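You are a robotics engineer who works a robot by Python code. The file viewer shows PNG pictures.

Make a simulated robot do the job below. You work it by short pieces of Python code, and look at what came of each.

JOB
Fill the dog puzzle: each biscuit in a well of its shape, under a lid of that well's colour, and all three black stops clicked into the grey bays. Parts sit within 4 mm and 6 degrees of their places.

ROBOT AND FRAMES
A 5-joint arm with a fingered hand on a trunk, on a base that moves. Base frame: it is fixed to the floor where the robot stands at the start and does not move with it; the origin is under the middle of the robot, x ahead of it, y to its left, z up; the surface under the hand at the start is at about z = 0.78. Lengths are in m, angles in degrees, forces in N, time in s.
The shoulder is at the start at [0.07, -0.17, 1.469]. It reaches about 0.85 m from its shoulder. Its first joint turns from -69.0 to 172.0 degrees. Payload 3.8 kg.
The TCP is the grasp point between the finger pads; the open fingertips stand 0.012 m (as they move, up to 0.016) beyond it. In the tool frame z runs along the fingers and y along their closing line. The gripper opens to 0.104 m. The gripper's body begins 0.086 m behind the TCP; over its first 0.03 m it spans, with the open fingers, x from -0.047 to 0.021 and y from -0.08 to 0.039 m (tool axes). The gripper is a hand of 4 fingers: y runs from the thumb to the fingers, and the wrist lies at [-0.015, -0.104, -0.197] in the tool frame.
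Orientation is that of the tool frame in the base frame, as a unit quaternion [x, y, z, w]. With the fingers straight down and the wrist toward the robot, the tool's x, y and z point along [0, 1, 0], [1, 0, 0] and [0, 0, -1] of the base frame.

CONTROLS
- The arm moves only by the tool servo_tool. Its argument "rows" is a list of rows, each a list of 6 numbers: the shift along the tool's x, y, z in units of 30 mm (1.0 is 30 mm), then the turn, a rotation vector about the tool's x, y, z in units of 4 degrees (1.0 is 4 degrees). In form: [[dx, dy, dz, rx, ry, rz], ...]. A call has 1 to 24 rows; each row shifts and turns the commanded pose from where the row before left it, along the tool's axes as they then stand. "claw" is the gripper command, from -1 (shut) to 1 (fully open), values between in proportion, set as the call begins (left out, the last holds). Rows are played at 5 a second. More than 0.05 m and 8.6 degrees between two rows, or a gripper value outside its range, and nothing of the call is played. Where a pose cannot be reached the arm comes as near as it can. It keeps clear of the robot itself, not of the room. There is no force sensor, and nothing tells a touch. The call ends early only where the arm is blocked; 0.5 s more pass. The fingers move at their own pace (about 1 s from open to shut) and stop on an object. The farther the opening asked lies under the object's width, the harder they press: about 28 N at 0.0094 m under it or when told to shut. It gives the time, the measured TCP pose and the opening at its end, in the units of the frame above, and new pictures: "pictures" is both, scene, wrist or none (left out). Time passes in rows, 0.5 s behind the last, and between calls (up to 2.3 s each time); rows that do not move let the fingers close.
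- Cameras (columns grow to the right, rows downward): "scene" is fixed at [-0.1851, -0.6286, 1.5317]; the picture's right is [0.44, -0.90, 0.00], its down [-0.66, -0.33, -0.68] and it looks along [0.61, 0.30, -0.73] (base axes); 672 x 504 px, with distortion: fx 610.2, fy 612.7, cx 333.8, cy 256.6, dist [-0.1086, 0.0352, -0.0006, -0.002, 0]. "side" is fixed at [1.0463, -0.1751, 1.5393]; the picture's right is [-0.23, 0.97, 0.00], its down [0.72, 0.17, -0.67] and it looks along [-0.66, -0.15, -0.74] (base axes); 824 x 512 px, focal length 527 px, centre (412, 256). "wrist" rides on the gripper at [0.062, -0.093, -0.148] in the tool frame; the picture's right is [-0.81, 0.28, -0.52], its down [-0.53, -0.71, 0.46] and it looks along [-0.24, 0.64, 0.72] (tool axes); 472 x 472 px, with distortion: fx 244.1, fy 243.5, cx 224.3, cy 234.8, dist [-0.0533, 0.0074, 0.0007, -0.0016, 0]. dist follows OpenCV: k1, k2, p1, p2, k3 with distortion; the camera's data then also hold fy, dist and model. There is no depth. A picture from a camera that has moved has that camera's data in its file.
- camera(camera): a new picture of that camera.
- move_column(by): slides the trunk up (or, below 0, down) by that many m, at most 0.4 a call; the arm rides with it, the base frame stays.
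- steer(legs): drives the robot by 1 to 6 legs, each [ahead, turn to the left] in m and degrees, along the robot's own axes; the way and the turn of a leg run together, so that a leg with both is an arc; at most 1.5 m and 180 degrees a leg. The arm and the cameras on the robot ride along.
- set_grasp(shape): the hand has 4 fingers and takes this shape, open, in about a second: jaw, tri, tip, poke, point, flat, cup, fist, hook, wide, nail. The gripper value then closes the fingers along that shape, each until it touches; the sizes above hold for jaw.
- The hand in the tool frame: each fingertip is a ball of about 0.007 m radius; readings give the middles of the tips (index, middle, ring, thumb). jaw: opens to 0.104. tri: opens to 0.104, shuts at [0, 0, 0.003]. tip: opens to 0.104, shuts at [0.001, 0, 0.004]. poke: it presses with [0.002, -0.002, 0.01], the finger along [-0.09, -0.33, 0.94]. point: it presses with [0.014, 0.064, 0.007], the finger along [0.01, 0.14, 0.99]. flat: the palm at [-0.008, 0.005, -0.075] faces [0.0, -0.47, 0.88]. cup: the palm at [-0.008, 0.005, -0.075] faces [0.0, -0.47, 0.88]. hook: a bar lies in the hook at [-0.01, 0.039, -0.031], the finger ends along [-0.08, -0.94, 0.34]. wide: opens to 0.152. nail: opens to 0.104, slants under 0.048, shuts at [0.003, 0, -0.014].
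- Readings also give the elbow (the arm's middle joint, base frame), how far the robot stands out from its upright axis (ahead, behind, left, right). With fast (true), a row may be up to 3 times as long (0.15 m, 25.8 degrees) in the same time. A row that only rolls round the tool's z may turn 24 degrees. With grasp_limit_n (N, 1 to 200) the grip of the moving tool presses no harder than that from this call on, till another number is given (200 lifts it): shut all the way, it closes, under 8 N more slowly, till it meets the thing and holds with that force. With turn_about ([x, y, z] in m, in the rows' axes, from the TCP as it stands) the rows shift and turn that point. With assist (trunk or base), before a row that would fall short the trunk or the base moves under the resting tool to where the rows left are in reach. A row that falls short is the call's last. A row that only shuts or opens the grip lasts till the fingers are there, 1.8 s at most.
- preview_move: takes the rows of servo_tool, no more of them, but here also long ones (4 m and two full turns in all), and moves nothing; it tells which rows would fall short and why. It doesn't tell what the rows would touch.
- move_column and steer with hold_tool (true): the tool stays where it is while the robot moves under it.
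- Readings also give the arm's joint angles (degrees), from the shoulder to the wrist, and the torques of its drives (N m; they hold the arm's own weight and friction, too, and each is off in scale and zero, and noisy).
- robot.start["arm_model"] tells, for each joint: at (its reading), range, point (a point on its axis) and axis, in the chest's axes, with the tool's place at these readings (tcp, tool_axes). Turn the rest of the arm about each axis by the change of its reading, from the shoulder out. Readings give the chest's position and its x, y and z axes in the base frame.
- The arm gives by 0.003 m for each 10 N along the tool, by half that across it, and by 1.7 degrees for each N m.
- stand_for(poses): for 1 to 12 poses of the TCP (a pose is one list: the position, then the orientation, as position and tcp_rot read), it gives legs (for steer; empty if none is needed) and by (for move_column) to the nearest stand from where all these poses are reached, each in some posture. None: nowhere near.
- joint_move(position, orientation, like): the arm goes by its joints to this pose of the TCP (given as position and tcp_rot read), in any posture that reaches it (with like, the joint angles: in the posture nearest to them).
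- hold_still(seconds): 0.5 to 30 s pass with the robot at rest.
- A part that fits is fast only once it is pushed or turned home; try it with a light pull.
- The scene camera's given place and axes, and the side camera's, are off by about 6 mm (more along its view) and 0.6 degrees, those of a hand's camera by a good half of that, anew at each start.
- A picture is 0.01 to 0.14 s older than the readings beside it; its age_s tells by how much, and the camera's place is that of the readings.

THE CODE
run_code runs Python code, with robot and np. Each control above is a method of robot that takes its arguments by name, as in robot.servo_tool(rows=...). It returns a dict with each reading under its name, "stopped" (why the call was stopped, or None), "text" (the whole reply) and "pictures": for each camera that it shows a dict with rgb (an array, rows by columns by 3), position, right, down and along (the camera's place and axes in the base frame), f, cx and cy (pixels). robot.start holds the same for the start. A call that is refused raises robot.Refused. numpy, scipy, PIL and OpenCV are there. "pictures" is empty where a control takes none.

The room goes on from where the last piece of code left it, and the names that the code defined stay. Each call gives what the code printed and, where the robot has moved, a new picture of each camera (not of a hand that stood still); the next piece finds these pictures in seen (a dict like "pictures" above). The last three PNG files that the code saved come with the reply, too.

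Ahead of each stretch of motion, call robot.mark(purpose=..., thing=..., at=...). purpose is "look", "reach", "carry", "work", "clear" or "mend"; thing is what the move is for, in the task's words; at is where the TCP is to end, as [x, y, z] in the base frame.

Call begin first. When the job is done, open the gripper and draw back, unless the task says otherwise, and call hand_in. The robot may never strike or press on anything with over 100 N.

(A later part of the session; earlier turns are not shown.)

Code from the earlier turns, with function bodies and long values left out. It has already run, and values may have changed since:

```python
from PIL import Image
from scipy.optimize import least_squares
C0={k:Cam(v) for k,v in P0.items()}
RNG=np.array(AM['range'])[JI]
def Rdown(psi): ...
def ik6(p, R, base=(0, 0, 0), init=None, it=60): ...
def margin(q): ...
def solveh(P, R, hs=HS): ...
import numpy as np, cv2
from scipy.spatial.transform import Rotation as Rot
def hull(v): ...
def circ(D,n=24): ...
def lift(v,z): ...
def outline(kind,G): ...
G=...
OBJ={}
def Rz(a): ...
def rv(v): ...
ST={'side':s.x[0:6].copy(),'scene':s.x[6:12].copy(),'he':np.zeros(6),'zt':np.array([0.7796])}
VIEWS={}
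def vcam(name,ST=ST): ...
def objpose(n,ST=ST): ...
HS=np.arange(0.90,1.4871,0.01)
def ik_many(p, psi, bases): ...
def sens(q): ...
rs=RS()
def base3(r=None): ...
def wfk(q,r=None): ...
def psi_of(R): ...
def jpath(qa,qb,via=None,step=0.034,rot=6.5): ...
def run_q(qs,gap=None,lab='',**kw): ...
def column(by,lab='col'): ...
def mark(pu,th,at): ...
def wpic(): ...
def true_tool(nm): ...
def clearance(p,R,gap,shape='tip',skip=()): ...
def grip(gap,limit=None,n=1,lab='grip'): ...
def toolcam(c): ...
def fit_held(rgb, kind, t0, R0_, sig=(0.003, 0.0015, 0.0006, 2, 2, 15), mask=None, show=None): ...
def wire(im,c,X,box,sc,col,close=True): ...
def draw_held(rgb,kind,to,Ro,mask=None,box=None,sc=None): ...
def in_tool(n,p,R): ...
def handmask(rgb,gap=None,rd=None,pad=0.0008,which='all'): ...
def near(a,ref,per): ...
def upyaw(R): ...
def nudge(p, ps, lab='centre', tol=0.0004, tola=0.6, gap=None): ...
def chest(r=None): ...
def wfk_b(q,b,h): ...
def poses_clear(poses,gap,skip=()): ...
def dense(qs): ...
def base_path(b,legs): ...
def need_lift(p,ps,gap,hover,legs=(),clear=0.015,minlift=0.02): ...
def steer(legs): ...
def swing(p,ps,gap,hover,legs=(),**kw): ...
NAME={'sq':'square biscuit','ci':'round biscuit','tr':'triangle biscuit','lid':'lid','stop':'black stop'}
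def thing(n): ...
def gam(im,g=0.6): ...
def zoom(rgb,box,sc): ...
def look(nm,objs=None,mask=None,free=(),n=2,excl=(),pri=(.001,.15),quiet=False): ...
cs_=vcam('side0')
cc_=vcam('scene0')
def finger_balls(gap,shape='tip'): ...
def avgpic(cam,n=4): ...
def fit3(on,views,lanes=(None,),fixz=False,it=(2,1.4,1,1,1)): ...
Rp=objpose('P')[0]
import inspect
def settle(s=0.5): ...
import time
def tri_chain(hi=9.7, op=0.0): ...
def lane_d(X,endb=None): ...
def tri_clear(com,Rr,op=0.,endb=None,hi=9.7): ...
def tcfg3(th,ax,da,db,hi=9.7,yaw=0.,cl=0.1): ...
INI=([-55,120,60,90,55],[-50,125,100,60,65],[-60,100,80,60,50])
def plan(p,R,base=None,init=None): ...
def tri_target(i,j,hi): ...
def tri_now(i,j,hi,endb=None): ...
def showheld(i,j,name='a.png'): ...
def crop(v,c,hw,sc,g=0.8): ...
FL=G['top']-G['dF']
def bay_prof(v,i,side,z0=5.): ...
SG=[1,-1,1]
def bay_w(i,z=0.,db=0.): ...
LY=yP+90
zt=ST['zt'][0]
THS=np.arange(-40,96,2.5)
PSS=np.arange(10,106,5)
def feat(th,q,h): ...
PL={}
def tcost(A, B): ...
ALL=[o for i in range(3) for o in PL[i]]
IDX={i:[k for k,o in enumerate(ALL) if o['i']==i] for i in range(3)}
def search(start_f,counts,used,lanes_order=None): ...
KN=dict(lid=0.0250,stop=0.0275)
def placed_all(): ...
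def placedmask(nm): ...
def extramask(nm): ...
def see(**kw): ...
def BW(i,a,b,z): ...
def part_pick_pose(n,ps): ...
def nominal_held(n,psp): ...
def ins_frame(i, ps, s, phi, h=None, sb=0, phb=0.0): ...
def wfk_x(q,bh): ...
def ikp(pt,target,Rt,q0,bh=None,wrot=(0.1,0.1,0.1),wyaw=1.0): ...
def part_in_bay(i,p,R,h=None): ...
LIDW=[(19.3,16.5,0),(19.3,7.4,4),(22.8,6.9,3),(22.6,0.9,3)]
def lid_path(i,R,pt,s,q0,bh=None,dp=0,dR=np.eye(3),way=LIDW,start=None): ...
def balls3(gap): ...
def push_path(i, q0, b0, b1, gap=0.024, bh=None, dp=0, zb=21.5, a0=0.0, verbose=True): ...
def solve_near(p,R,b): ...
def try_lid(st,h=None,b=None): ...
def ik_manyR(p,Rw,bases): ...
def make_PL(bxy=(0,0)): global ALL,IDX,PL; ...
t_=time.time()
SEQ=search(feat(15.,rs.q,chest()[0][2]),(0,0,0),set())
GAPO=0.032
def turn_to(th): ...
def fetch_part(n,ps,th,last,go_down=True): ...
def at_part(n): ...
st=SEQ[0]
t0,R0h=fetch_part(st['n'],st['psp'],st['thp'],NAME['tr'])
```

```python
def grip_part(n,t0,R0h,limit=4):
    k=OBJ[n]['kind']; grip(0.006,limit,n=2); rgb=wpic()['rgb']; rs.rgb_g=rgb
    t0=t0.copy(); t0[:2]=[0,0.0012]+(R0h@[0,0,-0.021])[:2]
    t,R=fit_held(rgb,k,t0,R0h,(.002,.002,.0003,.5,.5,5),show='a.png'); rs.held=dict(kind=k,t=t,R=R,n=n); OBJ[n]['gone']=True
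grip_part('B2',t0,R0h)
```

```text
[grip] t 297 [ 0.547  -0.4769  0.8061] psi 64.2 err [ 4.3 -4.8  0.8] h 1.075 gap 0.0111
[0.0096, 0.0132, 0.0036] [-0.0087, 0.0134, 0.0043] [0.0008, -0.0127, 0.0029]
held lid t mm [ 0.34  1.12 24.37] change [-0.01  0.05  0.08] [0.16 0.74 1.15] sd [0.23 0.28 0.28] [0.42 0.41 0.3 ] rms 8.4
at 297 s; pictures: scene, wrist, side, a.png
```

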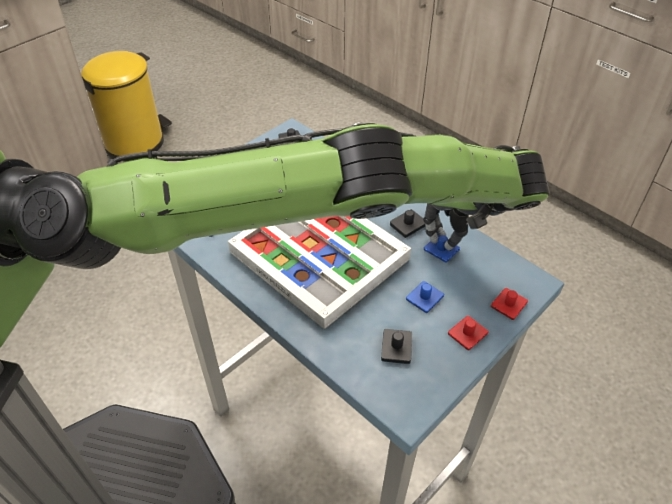

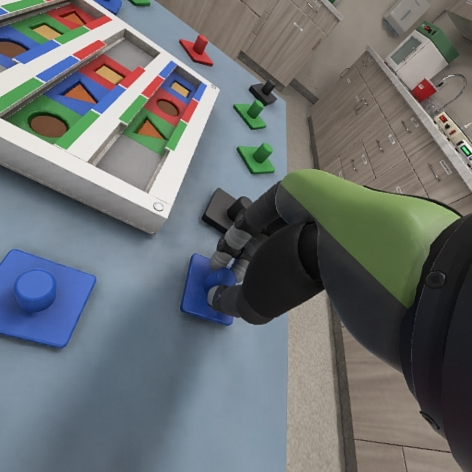

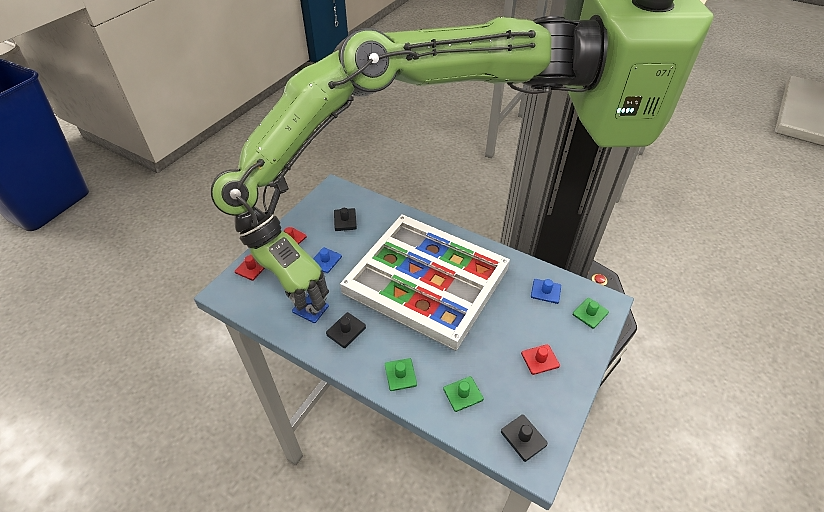

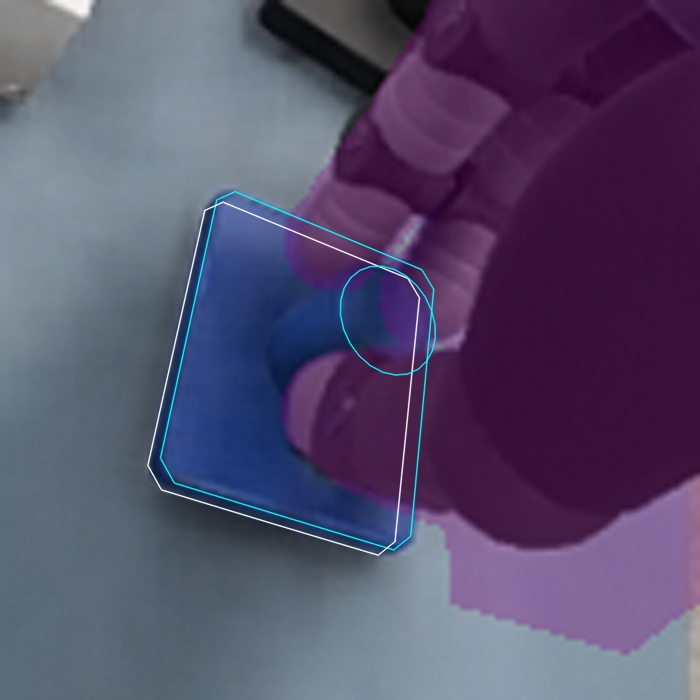

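```python
def lift_for(q,h,legs,minlift=0.02,clear=0.012,hover=0.012):
    h0=chest()[0][2]; bp=base_path(base3(),legs); qs=dense(jpath(rs.q,q)); g=rs.r['finger_gap']; dh=max(minlift,h+hover-h0)
    while True:
        c=poses_clear([wfk_b(rs.q,b,h0+dh) for b in bp]+[wfk_b(x,bp[-1],h0+dh) for x in qs],g)
        if c[0]>=clear+(0.005 if len(legs) else 0): break
        dh+=0.004
    assert h0+dh<1.4872,('trunk too high',h0+dh,c); return dh
def hover_q(st,b,dp,dR=np.eye(3)):
    i,s=st['lane'],st['s']; R,pt=ins_frame(i,st['ps'],s,8.); R=dR.T@R; x=solve_near(BW(i,s*21.8,0,8)-dp-R@pt,R,b); assert x is not None,'no ik'
    return ikp(pt,BW(i,s*LIDW[0][0],0,LIDW[0][1])-dp,R,x[:5],(b,x[5])),x[5]
def refit_part(rgb,sig=(.001,.001,.0004,1.5,1.5,2),show=None):
    h=rs.held; return fit_held(rgb,h['kind'],h['t'],h['R'],sig,show=show)
def lift_part(st,hq):
    legs=turn_to(st['th']); q,h=hq(st,base_path(base3(),legs)[-1],rs.dp0); dh=lift_for(q,h,legs,minlift=0.03); n=rs.held['n']
    mark('carry',thing(n),bay_w(st['lane'],KN[rs.held['kind']])); column(dh)
    rs.rgb_l=avgpic('wrist'); t0=rs.held['t']; rs.held['t'],rs.held['R']=refit_part(rs.rgb_l,show='b.png'); return np.linalg.norm(rs.held['t']-t0)<0.002
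def bay_state(i):
    c,w=part_in_bay(i,*true_tool(rs.view)); print('part in bay (across, along, up)',np.round(c,2),'rot',np.round(w,2)); return c,w
def draw_bay(i,name='a.png',box=(150,215,290,355),sc=5):
    rgb=VIEWS[rs.view]['cam'].rgb; im=draw_held(rgb,rs.held['kind'],rs.held['t'],rs.held['R'],box=box,sc=sc)
    wire(im,vcam(rs.view),np.array([BW(i,a,b_,10.2) for a,b_ in ((22.3,27.85),(22.3,-27.85),(-22.3,-27.85),(-22.3,27.85))]),np.array(box),sc,(255,0,255))
    Image.fromarray(gam(np.hstack([zoom(rgb,box,sc),im]),0.8)).save(name)
def over_bay(st,hq):
    legs=turn_to(st['th']); i=st['lane']
    if legs: steer(legs)
    q,h=hq(st,base3(),rs.dp0); qs=jpath(rs.q,q); c=poses_clear([wfk(x) for x in dense(qs)],rs.r['finger_gap']); assert c[0]>0.007,c
    run_q(qs,None,'swing'); see(); e=rs.dp-rs.dp0; assert np.linalg.norm(e)<0.008,e
    q,h=hq(st,base3(),rs.dp,rs.dR); by=(wfk_b(q,base3(),h)[0]-wfk(rs.q)[0])[2]; print('off',np.round(e*1000,1),'trunk off nominal %.1f'%((chest()[0][2]+by-h)*1000))
    column(by); rgb=see(); bay_state(i); refit_part(rgb); draw_bay(i)
ok=lift_part(st,hover_q); print(ok)
if ok: over_bay(st,hover_q)
```

```text
[col] t 299 [ 0.5446 -0.4757  0.9709] psi 64.2 err [ 1.9 -3.6  0.6] h 1.240 gap 0.011
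held lid t mm [ 0.68  0.97 24.25] change [ 0.35  0.27 -0.13] [ 1.16 -0.04 -0.22] sd [0.27 0.25 0.33] [0.57 0.61 0.28] rms 9.8
True
[swing] t 301 [ 0.4733 -0.3838  0.8575] psi 61.2 err [ 3.  -3.1  1.5] h 1.240 gap 0.011
  w140 K1:7 G3:8 R1:6 B1:7 P0:7 P1:8 P2:10 | true [ 0.4736 -0.3847  0.8573] psi 61.01 -cmd [ 3.4 -4.   1.3] [ 0.22 -0.35  0.11]
off [1.2 0.2 0.1] trunk off nominal -1.2
[col] t 302 [ 0.4735 -0.3842  0.8437] psi 61.3 err [ 3.2 -3.5  0.7] h 1.227 gap 0.011
  w141 K1:7 G3:9 R1:6 B1:7 P0:7 P1:7 P2:9 | true [ 0.473  -0.3845  0.8438] psi 61.01 -cmd [ 2.7 -3.8  0.8] [ 0.19 -0.39  0.11]
part in bay (across, along, up) [-1.63  0.66 20.67] rot [1.98 9.58 0.27]
held lid t mm [ 2.23  0.18 24.28] change [ 1.17 -1.28  0.07] [-1.37  1.11  0.69] sd [0.25 0.25 0.36] [0.67 0.68 0.29] rms 11.4
at 302 s; pictures: scene, wrist, side, b.png, a.png
```

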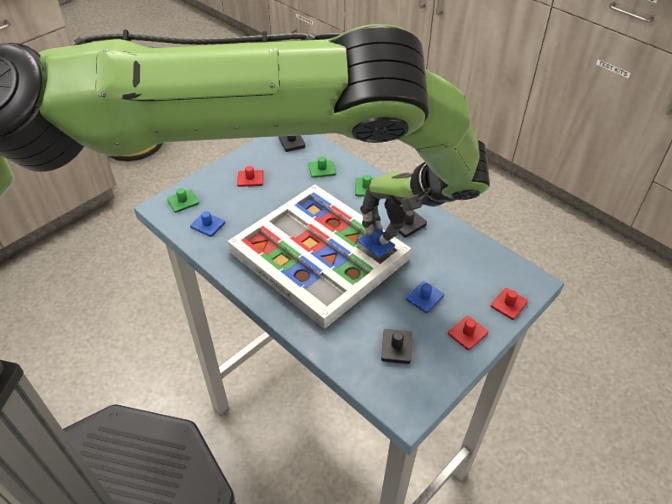

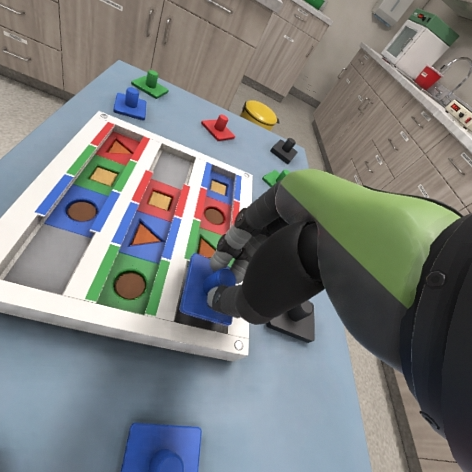

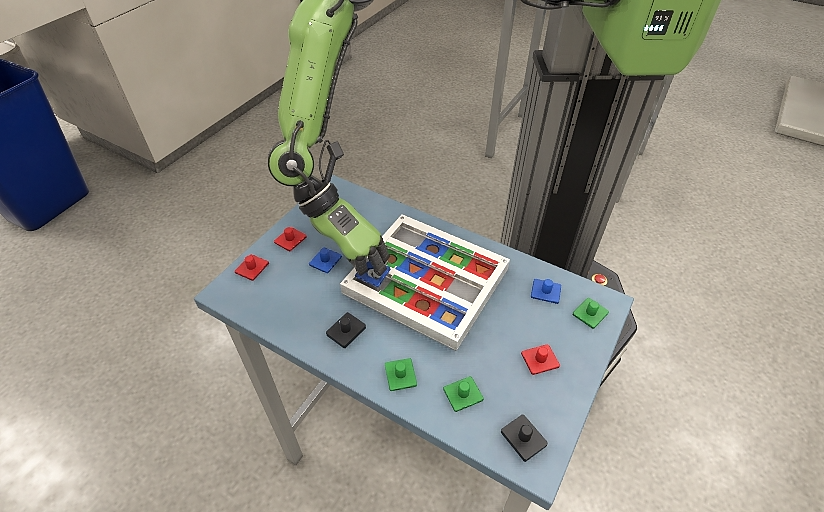

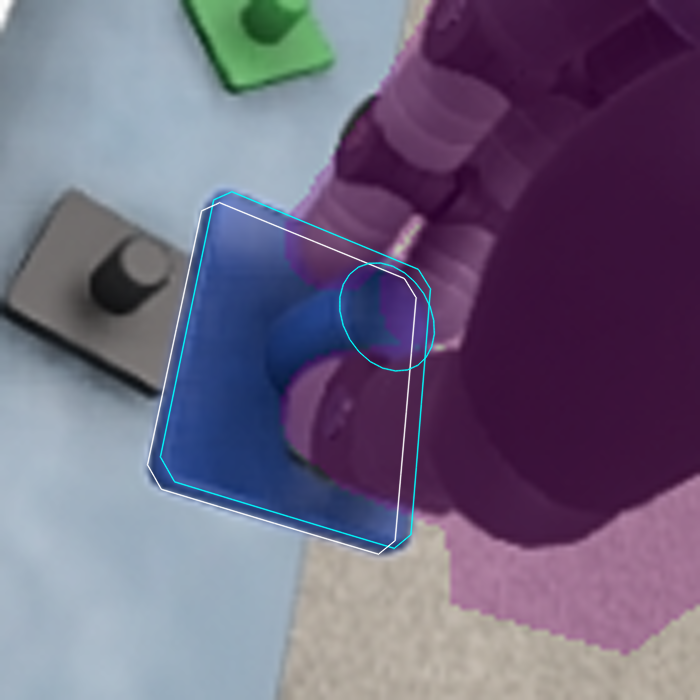

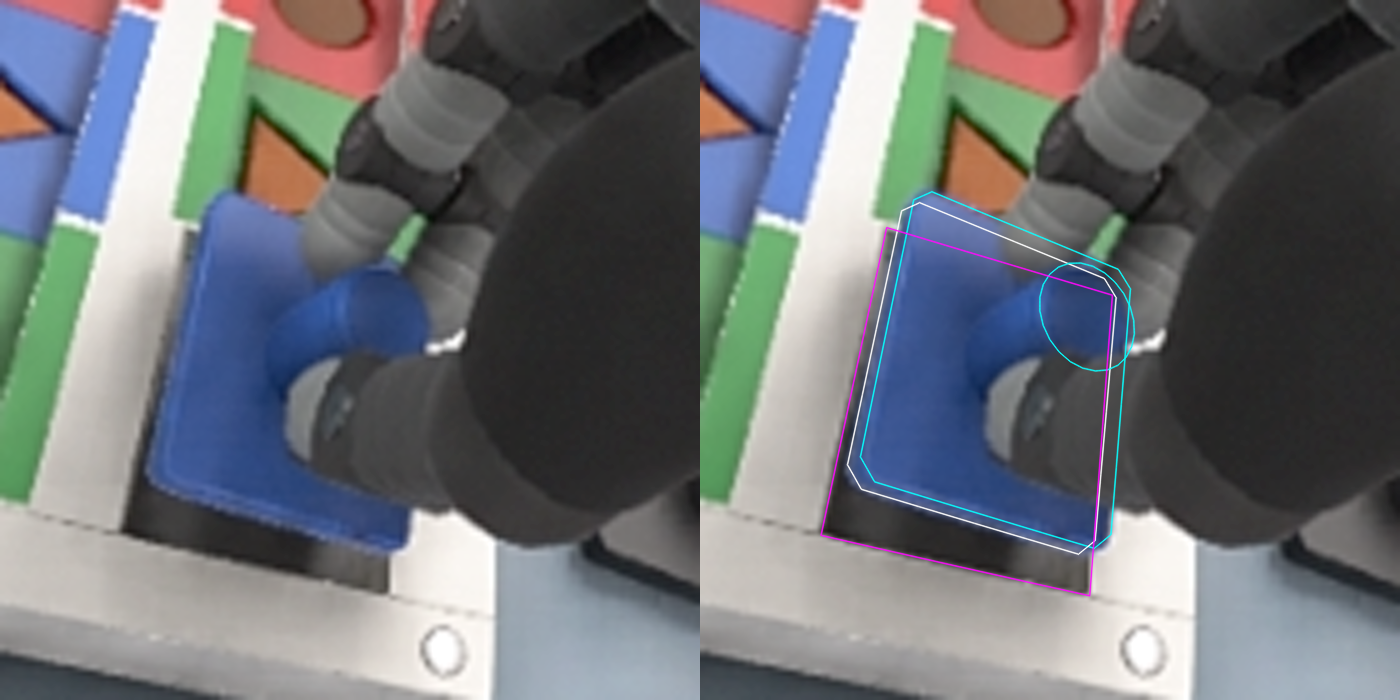

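```python
def insert_lid(st,way=LIDW):
    i,s=st['lane'],st['s']; R,pt=ins_frame(i,st['ps'],s,8.); pT,RT=true_tool(rs.view)
    qs=lid_path(i,R,pt,s,rs.q.copy(),None,rs.dp,rs.dR,way,start=pT+RT@pt)
    for k in (4,7,len(qs)-1): p_,R_=wfk(qs[k]); print([np.round(x,1).tolist() for x in part_in_bay(i,p_+rs.dp,rs.dR@R_)],end=' ')
    print('margin %.1f'%min(margin(q) for q in qs)); run_q(qs,lab='insert'); rgb=see(); bay_state(i); draw_bay(i); print(rs.r['fingertips'],rs.r['joint torques'])
insert_lid(st)
```

```text
[[-2.1, 0.2, 10.7], [0.3, 8.3, 0.0]] [[1.3, 0.2, 9.9], [-0.3, 7.6, -0.0]] [[1.1, 0.2, 3.5], [-1.3, 6.6, -0.1]] margin 7.0
[insert] t 305 [ 0.4769 -0.383   0.8273] psi 60.6 err [ 5.  -2.8  1.2] h 1.227 gap 0.011
  w142 K1:7 G3:9 R1:6 B1:8 P0:7 P1:7 P2:8 | true [ 0.4749 -0.3833  0.8265] psi 60.44 -cmd [ 2.9 -3.1  0.4] [ 0.43 -0.32 -0.31]
part in bay (across, along, up) [0.98 1.04 3.03] rot [-1.11  6.74 -0.53]
[[0.0096, 0.0132, 0.0036], [-0.0087, 0.0134, 0.0043], [-0.0252, -0.0059, -0.0621], [0.0008, -0.0127, 0.0029]] [8.1, 5.48, 0.57, -1.38, 0.03, 0.37, -0.03]
at 305 s; pictures: scene, wrist, side, a.png
```

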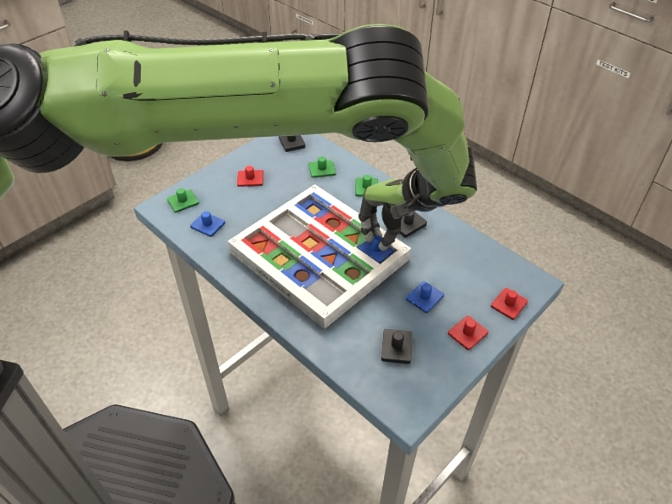

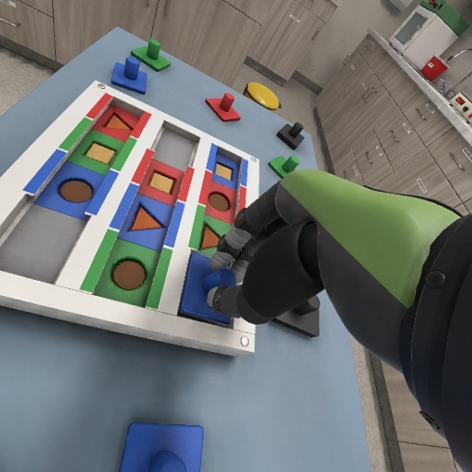

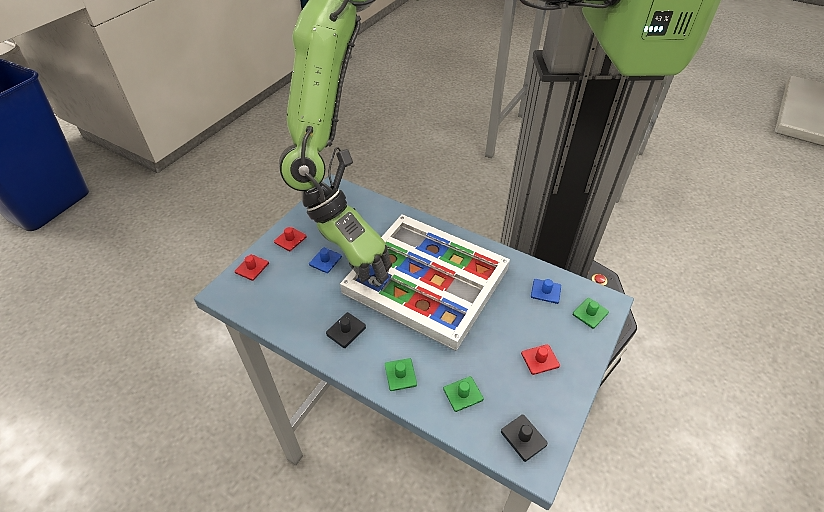

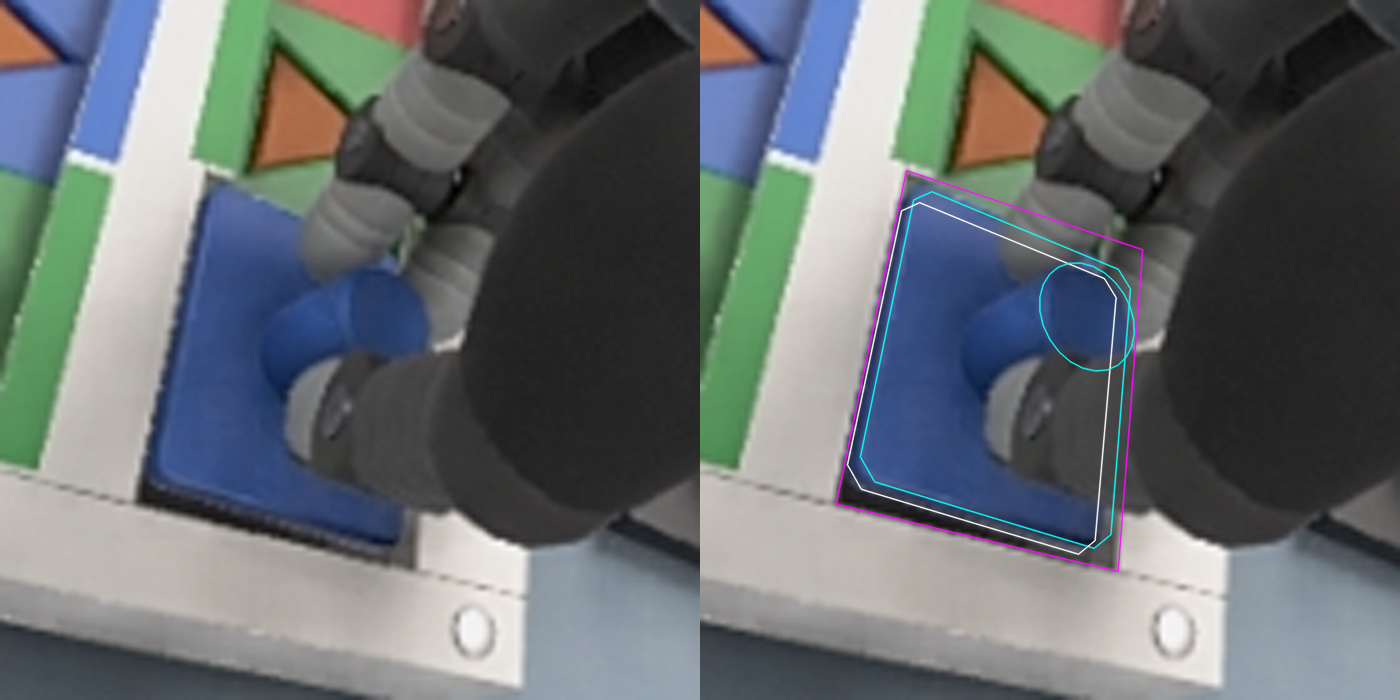

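```python
def lchroma(rgb,col):
    f=rgb.astype(float); k={'R':0,'G':1,'B':2}[col]; o=np.delete(f,k,2).max(2); c=(f[...,k]-o)/(f.sum(2)+25)
    ref_=np.median(c[268:300,196:206]); g=np.clip(c/ref_,0,1); return np.dstack([np.uint8(40+170*g)]*3)
rgbA=avgpic('wrist'); h=rs.held
for im_ in (rs.rgb_l,VIEWS['w141']['cam'].rgb,rgbA):
    ta,Ra=fit_held(lchroma(im_,'B'),'lid',h['t'],h['R'],(.001,.001,.0004,4,4,2))
print([np.round(x,1) for x in part_in_bay(2,*true_tool(rs.view),dict(h,t=ta,R=Ra))])
bx=(170,240,245,330)
Image.fromarray(np.hstack([gam(zoom(rgbA,bx,9),0.6),draw_held(lchroma(rgbA,'B'),'lid',ta,Ra,box=bx,sc=9)])).save('a.png')
ims=[]
for cam,c in (('side',cs_),('scene',cc_)):
    u,v=np.round(c.proj(bay_w(2,0.01))).astype(int); ims.append(gam(zoom(avgpic(cam),(u-25,v-25,u+25,v+25),13)))
Image.fromarray(np.hstack(ims)).save('b.png')
```

```text
held lid t mm [ 0.18  1.66 24.49] change [-0.03  0.34  0.24] [-1.   -1.34  0.11] sd [0.24 0.22 0.31] [0.41 0.47 0.16] rms 8.5
held lid t mm [ 0.58  0.65 24.55] change [ 0.34 -0.91  0.32] [-1.68 -1.24  0.21] sd [0.22 0.2  0.27] [0.33 0.4  0.14] rms 7.9
held lid t mm [ 0.92  1.66 25.11] change [-0.56 -0.08  0.95] [-2.23  2.22 -0.95] sd [0.21 0.2  0.26] [0.31 0.4  0.13] rms 7.4
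[array([0.8, 1.8, 2.2]), array([1.6, 8.5, 0.4])]
at 305 s; pictures: a.png, b.png
```

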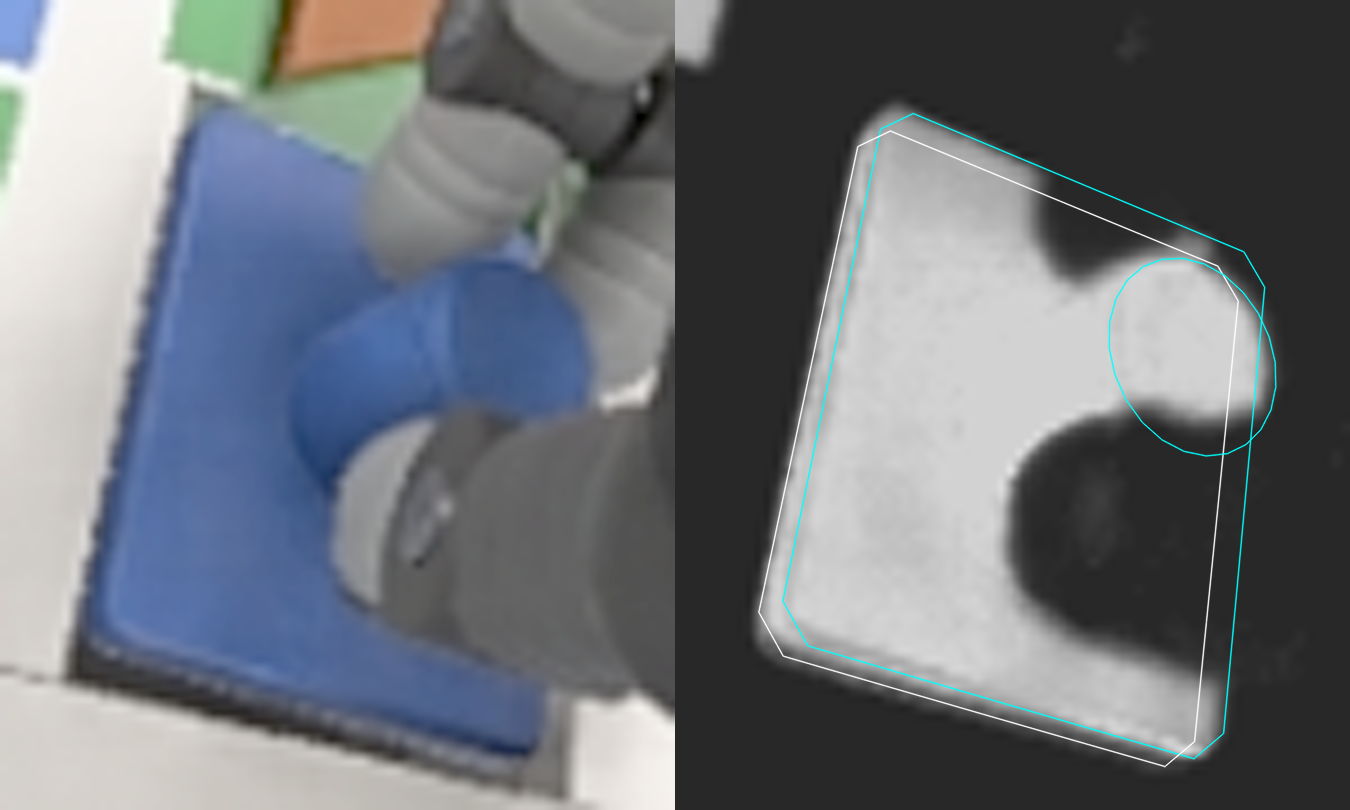

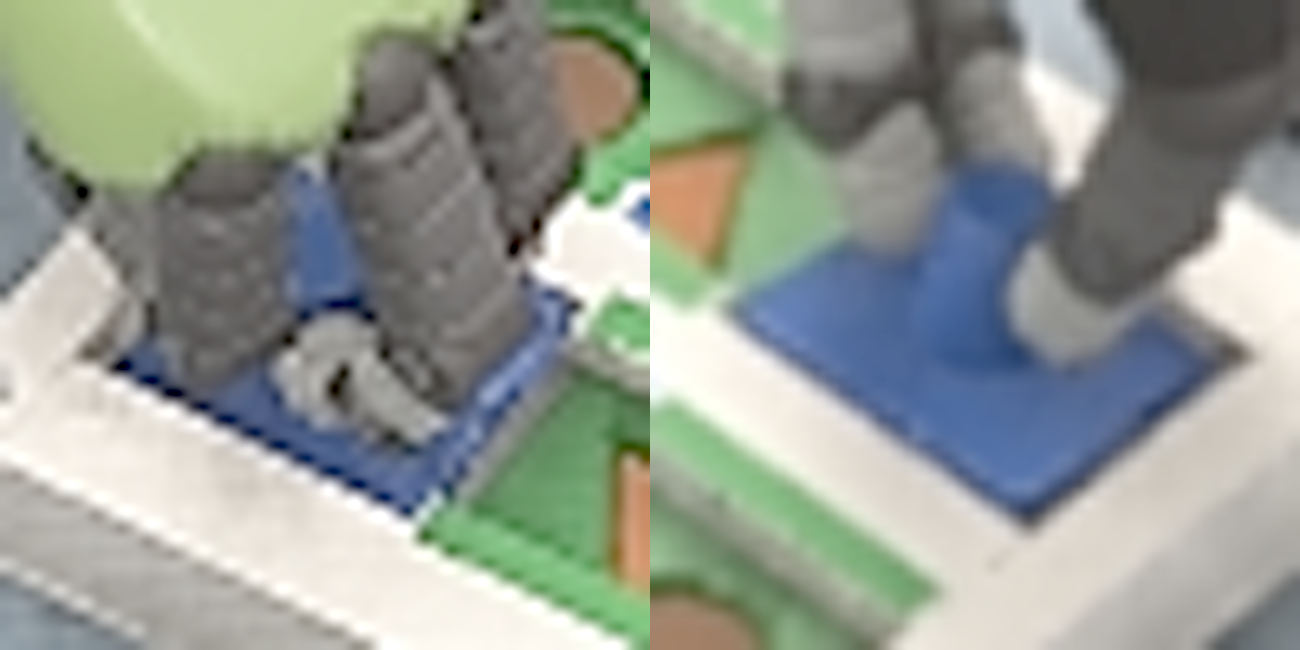

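```python
def set_lid(n,i,b,inbay=False):
    ST[n]=np.r_[BW(i,0,b*SG[i],0)[:2],np.radians(LY)]; OBJ[n].update(gone=False,dz=FL,inbay=inbay)
    if n not in rs.placed[i]: rs.placed[i].append(n)
def show_part(ns,name='a.png',hw=55,sc=6,rgb=None):
    c=vcam(rs.view); rgb=VIEWS[rs.view]['cam'].rgb if rgb is None else rgb; u,v=np.round(c.proj(objpose(ns[-1])[1])).astype(int); box=np.clip([u-hw,v-hw,u+hw,v+hw],0,472); im0=gam(zoom(rgb,tuple(box),sc),0.75); im=np.ascontiguousarray(im0.copy())
    for n in ns:
        Ro,to=objpose(n); k=OBJ[n]['kind']; o,t=outline(k,G); wire(im,c,lift(o,t)@Ro.T+to,box,sc,(0,255,255)); wire(im,c,lift(circ(G['kD']),G['lidH' if k=='lid' else 'stH'])@Ro.T+to,box,sc,(255,255,0)); wire(im,c,lift(circ(G['kD']),t)@Ro.T+to,box,sc,(255,255,0))
    Image.fromarray(np.hstack([im0,im])).save(name)
i=2; n='B2'; qs,kf,rep=push_path(i,rs.q.copy(),1.3,53.5,dp=rs.dp); print(np.round(rep[:,0],1))
mark('work',thing(n),wfk(qs[-1])[0]+rs.dp)
run_q(qs[:4],0.024,'release'); rs.held=None; set_lid(n,i,1.3,True)
rgb=see(); show_part([n]); print(rs.r['fingertips'])
```

```text
push with thumb ball z 21.6..22.0, over top >2.5, others >8.4, lean <5.5, margin 7.1, xy err 0.00
[24.4 23.  22.  21.7 21.6 21.6 21.6 21.6 21.6 21.7 21.8 21.7 21.7]
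[release] t 306 [ 0.4775 -0.3805  0.8239] psi 60.6 err [ 3.9 -4.2 -0.2] h 1.227 gap 0.0212
  w143 K1:8 G3:9 R1:6 B1:8 P0:7 P1:7 P2:8 | true [ 0.4764 -0.3805  0.8251] psi 60.41 -cmd [ 2.8 -4.2  1. ] [ 0.07 -0.44 -0.13]
[[0.0093, 0.0191, 0.0045], [-0.0091, 0.0186, 0.0035], [-0.0252, -0.0068, -0.0575], [0.0002, -0.0193, 0.0038]]
at 306 s; pictures: scene, wrist, side, a.png
```

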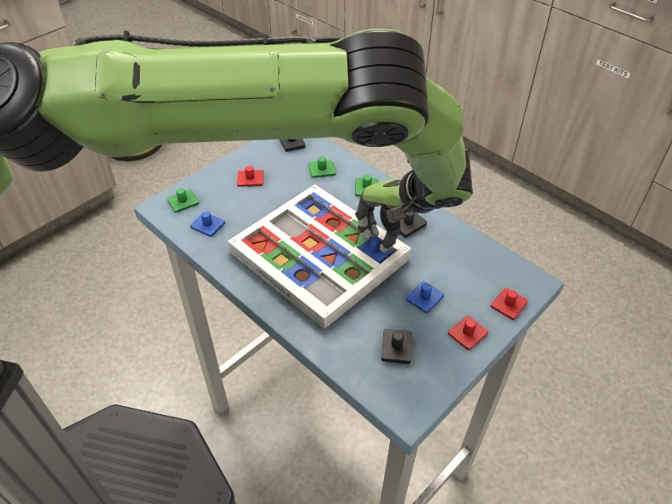

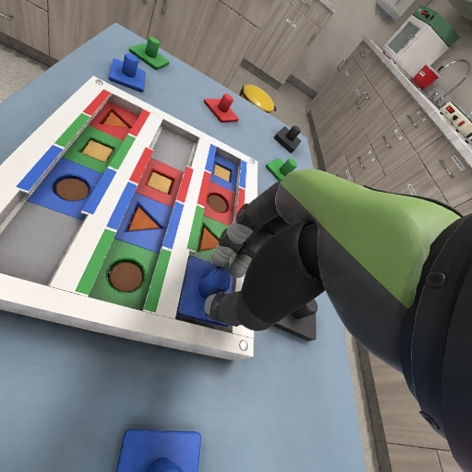

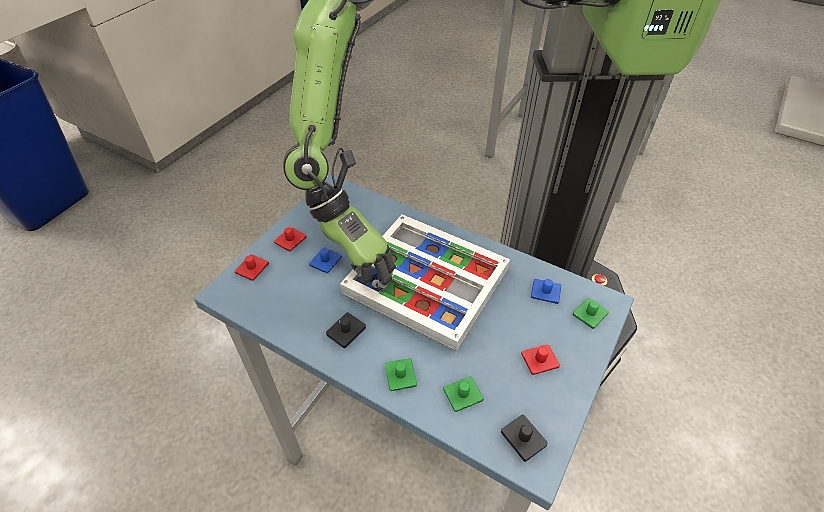

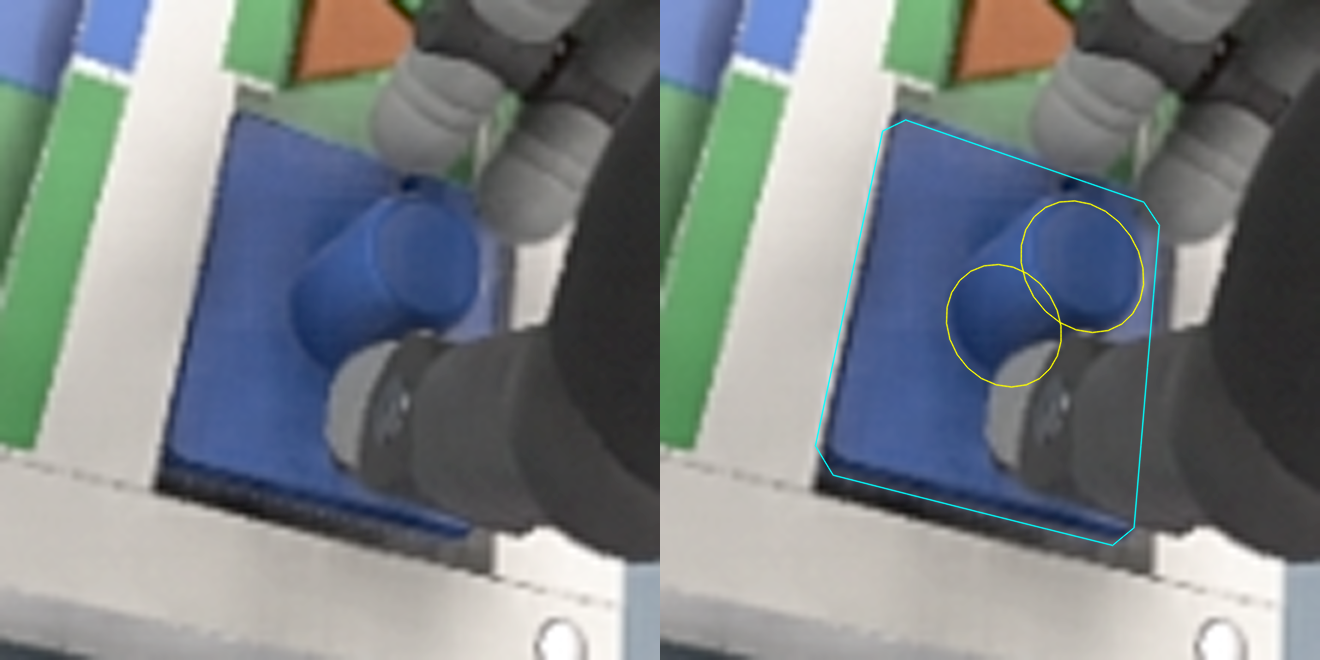

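```python
run_q(qs[3:],lab='push'); set_lid(n,i,53.5)
rgb=see(); show_part([n],hw=60,sc=6); print(rs.r['fingertips'],rs.r['joint torques'])
```

```text
[push] t 308 [ 0.4936 -0.3301  0.8238] psi 58.8 err [ 3.4 -4.3  0. ] h 1.227 gap 0.022
  w144 K1:8 K2:6 G3:8 R1:6 B1:7 P0:7 P1:7 P2:9 | true [ 0.4931 -0.3308  0.8244] psi 58.68 -cmd [ 2.9 -5.   0.7] [ 0.23  0.03 -0.1 ]
[[0.0093, 0.0191, 0.0045], [-0.0091, 0.0186, 0.0035], [-0.0256, -0.0073, -0.0563], [0.0002, -0.0193, 0.0038]] [9.03, 6.62, 0.4, -0.45, 0.09, 0.2, 0.12]
at 308 s; pictures: scene, wrist, side, a.png
```

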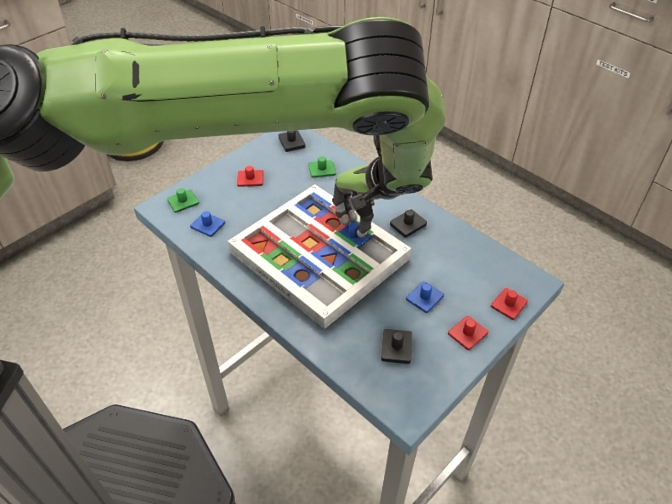

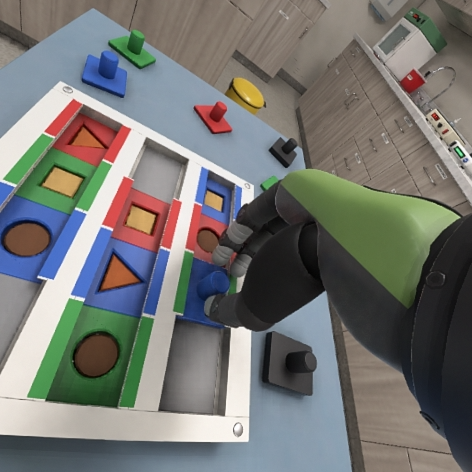

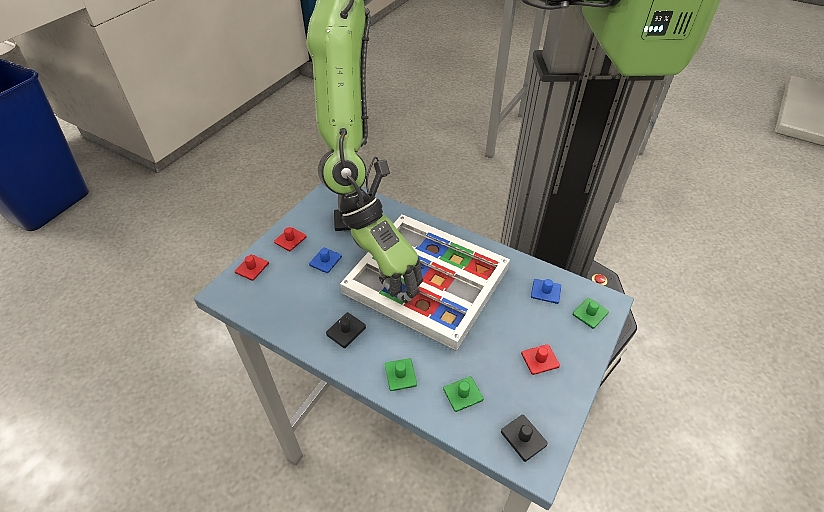

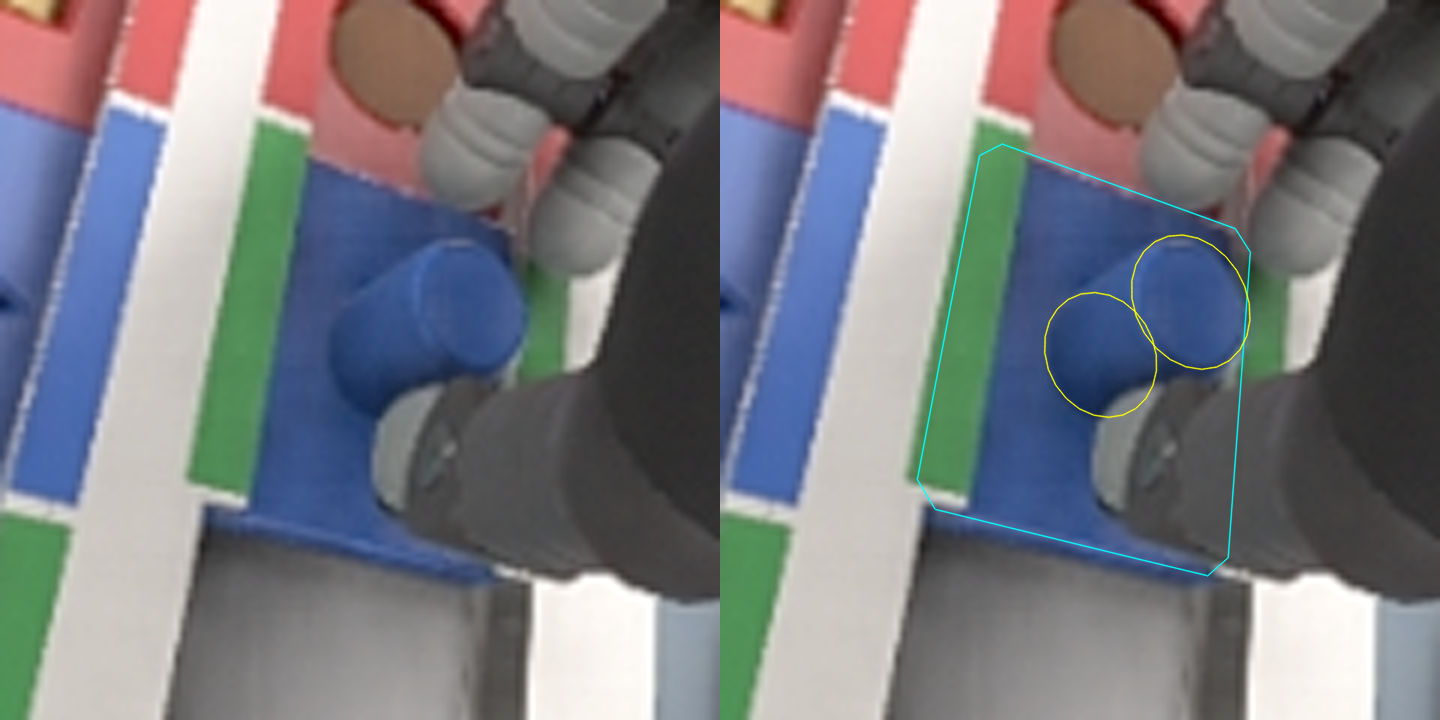

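```python
set_lid('B2',2,53.0); rs.dp0=rs.dp.copy(); rs.dp0[2]=0.001
st=SEQ[1]; print(st); try_lid(st)
t0,R0h=fetch_part(st['n'],st['psp'],st['thp'],thing('B2'))
```

```text
{'n': 'R2', 'lane': 2, 'thp': np.float64(15.0), 'psp': np.float64(-10.701914910615258), 'th': np.float64(15.0), 'ps': np.int64(75), 's': 1}
side 1 h 1.203 margin 4.7 [[1.3, 9.6, 0.1], [0.3, 8.3, 0.0], [-0.3, 7.7, -0.0], [-1.0, 6.9, -0.1]]
push with thumb ball z 21.5..21.8, over top >2.5, others >8.8, lean <6.7, margin 4.8, xy err 0.00
side -1 h 1.257 margin 7.3 [[1.0, -6.6, -0.1], [-0.4, -8.6, 0.0], [-0.1, -8.1, 0.0], [-1.1, -9.6, 0.1]]
push with thumb ball z 21.8..23.7, over top >2.4, others >9.0, lean <24.5, margin 7.2, xy err 0.02
R2 clearance [(41.3, 'R3'), (86.0, 'B3')]
[col] t 309 [ 0.4939 -0.3295  0.8523] psi 58.8 err [ 3.7 -3.7  0.5] h 1.255 gap 0.022
[swing] t 312 [ 0.4784 -0.6155  0.8411] psi -10.7 err [ 2.8 -4.2  0.2] h 1.255 gap 0.0286
  w145 R2:6 R3:6 | true [ 0.4772 -0.6145  0.8437] psi -10.92 -cmd [ 1.6 -3.2  2.9] [-0.12 -0.43 -0.21]
part check (array([ 0.3 , -0.27,  0.  ]), array([0.1 , 0.11, 0.  ]), 1)
correction mm [ 1.29 -1.79] deg 0.21
[col] t 313 [ 0.4797 -0.6142  0.804 ] psi -10.7 err [ 4.1 -2.9  0.1] h 1.218 gap 0.0286
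  w146 R2:7 R3:7 | true [ 0.4777 -0.6145  0.8056] psi -10.78 -cmd [ 2.2 -3.2  1.7] [-0.28 -0.17 -0.08]
part in tool [-1.5  2.4 23.7] 0.0286
at 314 s; pictures: scene, wrist, side, a.png
```

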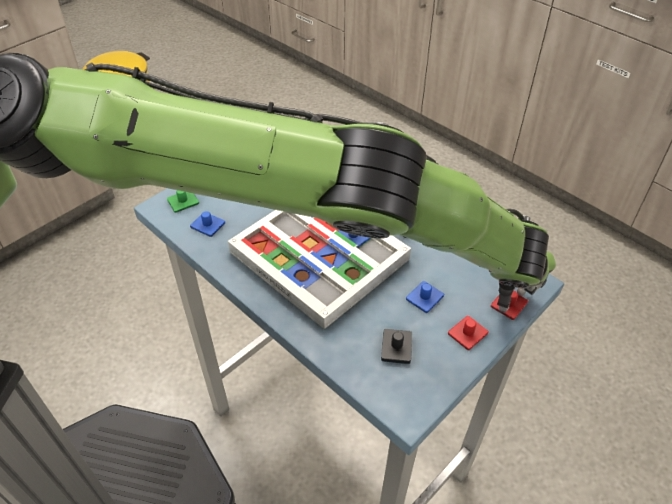

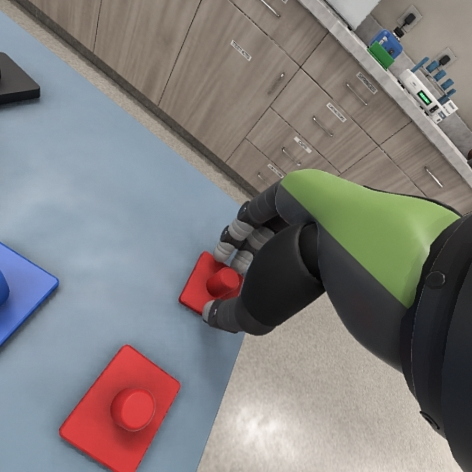

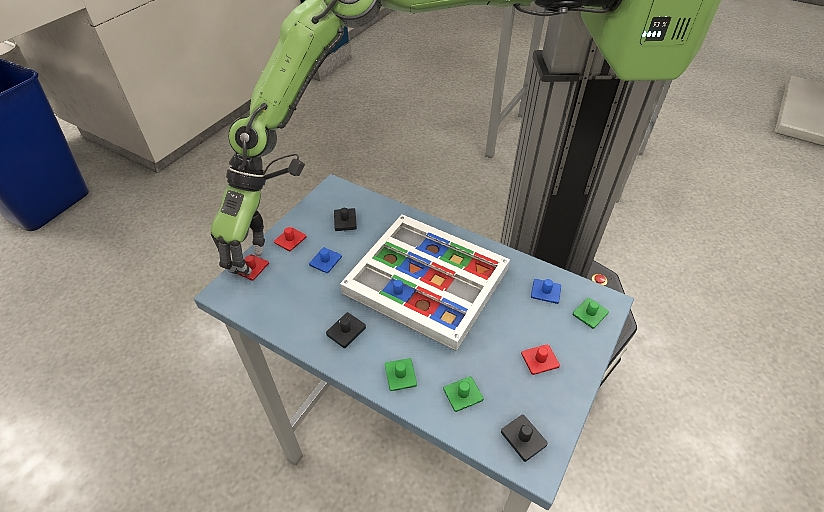

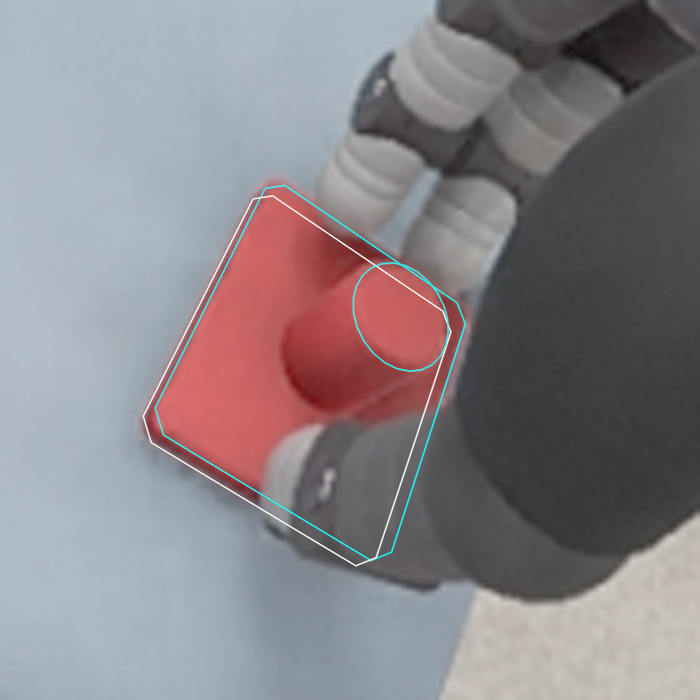

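```python
BINS=-0.8
def BWi(i,a,z): return BW(i,a,BINS*SG[i],z)
def lid_path(i,R,pt,s,q0,bh=None,dp=0,dR=np.eye(3),way=LIDW,start=None):
    qs=[q0]; prev=start if start is not None else BWi(i,s*way[0][0],way[0][1])
    for a,z,n in way[1:]:
        T=BWi(i,s*a,z)
        for k in range(1,n+1): qs.append(ikp(pt,prev+(T-prev)*k/n-dp,dR.T@R,qs[-1],bh))
        prev=T
    return qs
def hover_q(st,b,dp,dR=np.eye(3)):
    i,s=st['lane'],st['s']; R,pt=ins_frame(i,st['ps'],s,8.); R=dR.T@R; x=solve_near(BWi(i,s*21.8,8)-dp-R@pt,R,b); assert x is not None,'no ik'
    return ikp(pt,BWi(i,s*LIDW[0][0],LIDW[0][1])-dp,R,x[:5],(b,x[5])),x[5]
def slip_check():
    # how far the part's picture moved in the grip since it was lifted
    h=rs.held; c=toolcam(C0['wrist']); o,t=outline(h['kind'],G); m=np.zeros((472,472),np.uint8); cv2.fillConvexPoly(m,np.int32(np.round(c.proj(lift(o,t)@h['R'].T+h['t']))),1); m=cv2.erode(m,np.ones((5,5)))
    m[handmask(rs.rgb_l,pad=0.001)]=0; a,b_=[np.float32(cv2.Laplacian(cv2.GaussianBlur(np.log(x.astype(np.float32).sum(2)+10),(0,0),1.0),cv2.CV_32F)) for x in (rs.rgb_l,avgpic('wrist'))]
    try: cc,W=cv2.findTransformECC(a,b_,np.eye(2,3,dtype=np.float32),cv2.MOTION_TRANSLATION,(3,50,1e-4),m,1); print('knob moved px',np.round(W[:,2],2),'match %.2f'%cc)
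    except Exception as e: print('no match')
def over_bay(st,hq):
    legs=turn_to(st['th']); i=st['lane']
    if legs: steer(legs)
    q,h=hq(st,base3(),rs.dp0); qs=jpath(rs.q,q); c=poses_clear([wfk(x) for x in dense(qs)],rs.r['finger_gap']); assert c[0]>0.007,c
    run_q(qs,None,'swing'); see(); e=rs.dp-rs.dp0; assert np.linalg.norm(e)<0.008,e
    q,h=hq(st,base3(),rs.dp,rs.dR); by=(wfk_b(q,base3(),h)[0]-wfk(rs.q)[0])[2]; print('off',np.round(e*1000,1),'trunk off nominal %.1f'%((chest()[0][2]+by-h)*1000))
    column(by); rgb=see(); bay_state(i); slip_check(); draw_bay(i)
grip_part(st['n'],t0,R0h)
ok=lift_part(st,hover_q); print(ok)
if ok: over_bay(st,hover_q)
```

```text
[grip] t 315 [ 0.4796 -0.6142  0.8035] psi -10.7 err [ 4.  -2.9 -0.4] h 1.218 gap 0.0117
[0.0087, 0.0131, 0.0039] [-0.0081, 0.013, 0.0036] [0.0003, -0.0143, 0.0032]
held lid t mm [-0.87  2.18 23.52] change [-0.82  0.98 -0.13] [-0.24 -0.21  3.74] sd [0.23 0.22 0.26] [0.29 0.35 0.18] rms 6.3
[col] t 316 [ 0.477  -0.6156  0.8342] psi -10.7 err [ 1.4 -4.3  0.3] h 1.248 gap 0.0112
held lid t mm [-1.12  1.79 23.18] change [ 0.24 -0.56 -0.29] [-0.44 -1.49 -0.78] sd [0.24 0.22 0.31] [0.34 0.45 0.18] rms 6.6
True
[swing] t 320 [ 0.4713 -0.3839  0.8947] psi 78.0 err [ 2.6 -3.5  0.4] h 1.248 gap 0.0117
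  w147 K2:8 G3:9 R1:6 B1:6 B3:7 P0:7 P1:7 P2:8 | true [ 0.4711 -0.3848  0.8953] psi 77.55 -cmd [ 2.4 -4.4  1. ] [ 0.08 -0.09 -0.32]
off [-0.5  0.6 -0. ] trunk off nominal 1.0
[col] t 321 [ 0.4716 -0.3848  0.8414] psi 77.9 err [ 2.9 -4.4  0.1] h 1.195 gap 0.0117
  w148 K2:7 G3:8 R1:6 B1:8 B3:8 P0:8 P1:7 P2:8 | true [ 0.4705 -0.3845  0.8422] psi 77.65 -cmd [ 1.8 -4.2  0.9] [-0.04 -0.25 -0.23]
part in bay (across, along, up) [-3.36 -0.4  19.91] rot [ 1.3   9.26 -0.13]
knob moved px [0.4  0.82] match 0.55
at 322 s; pictures: scene, wrist, side, b.png, a.png
```

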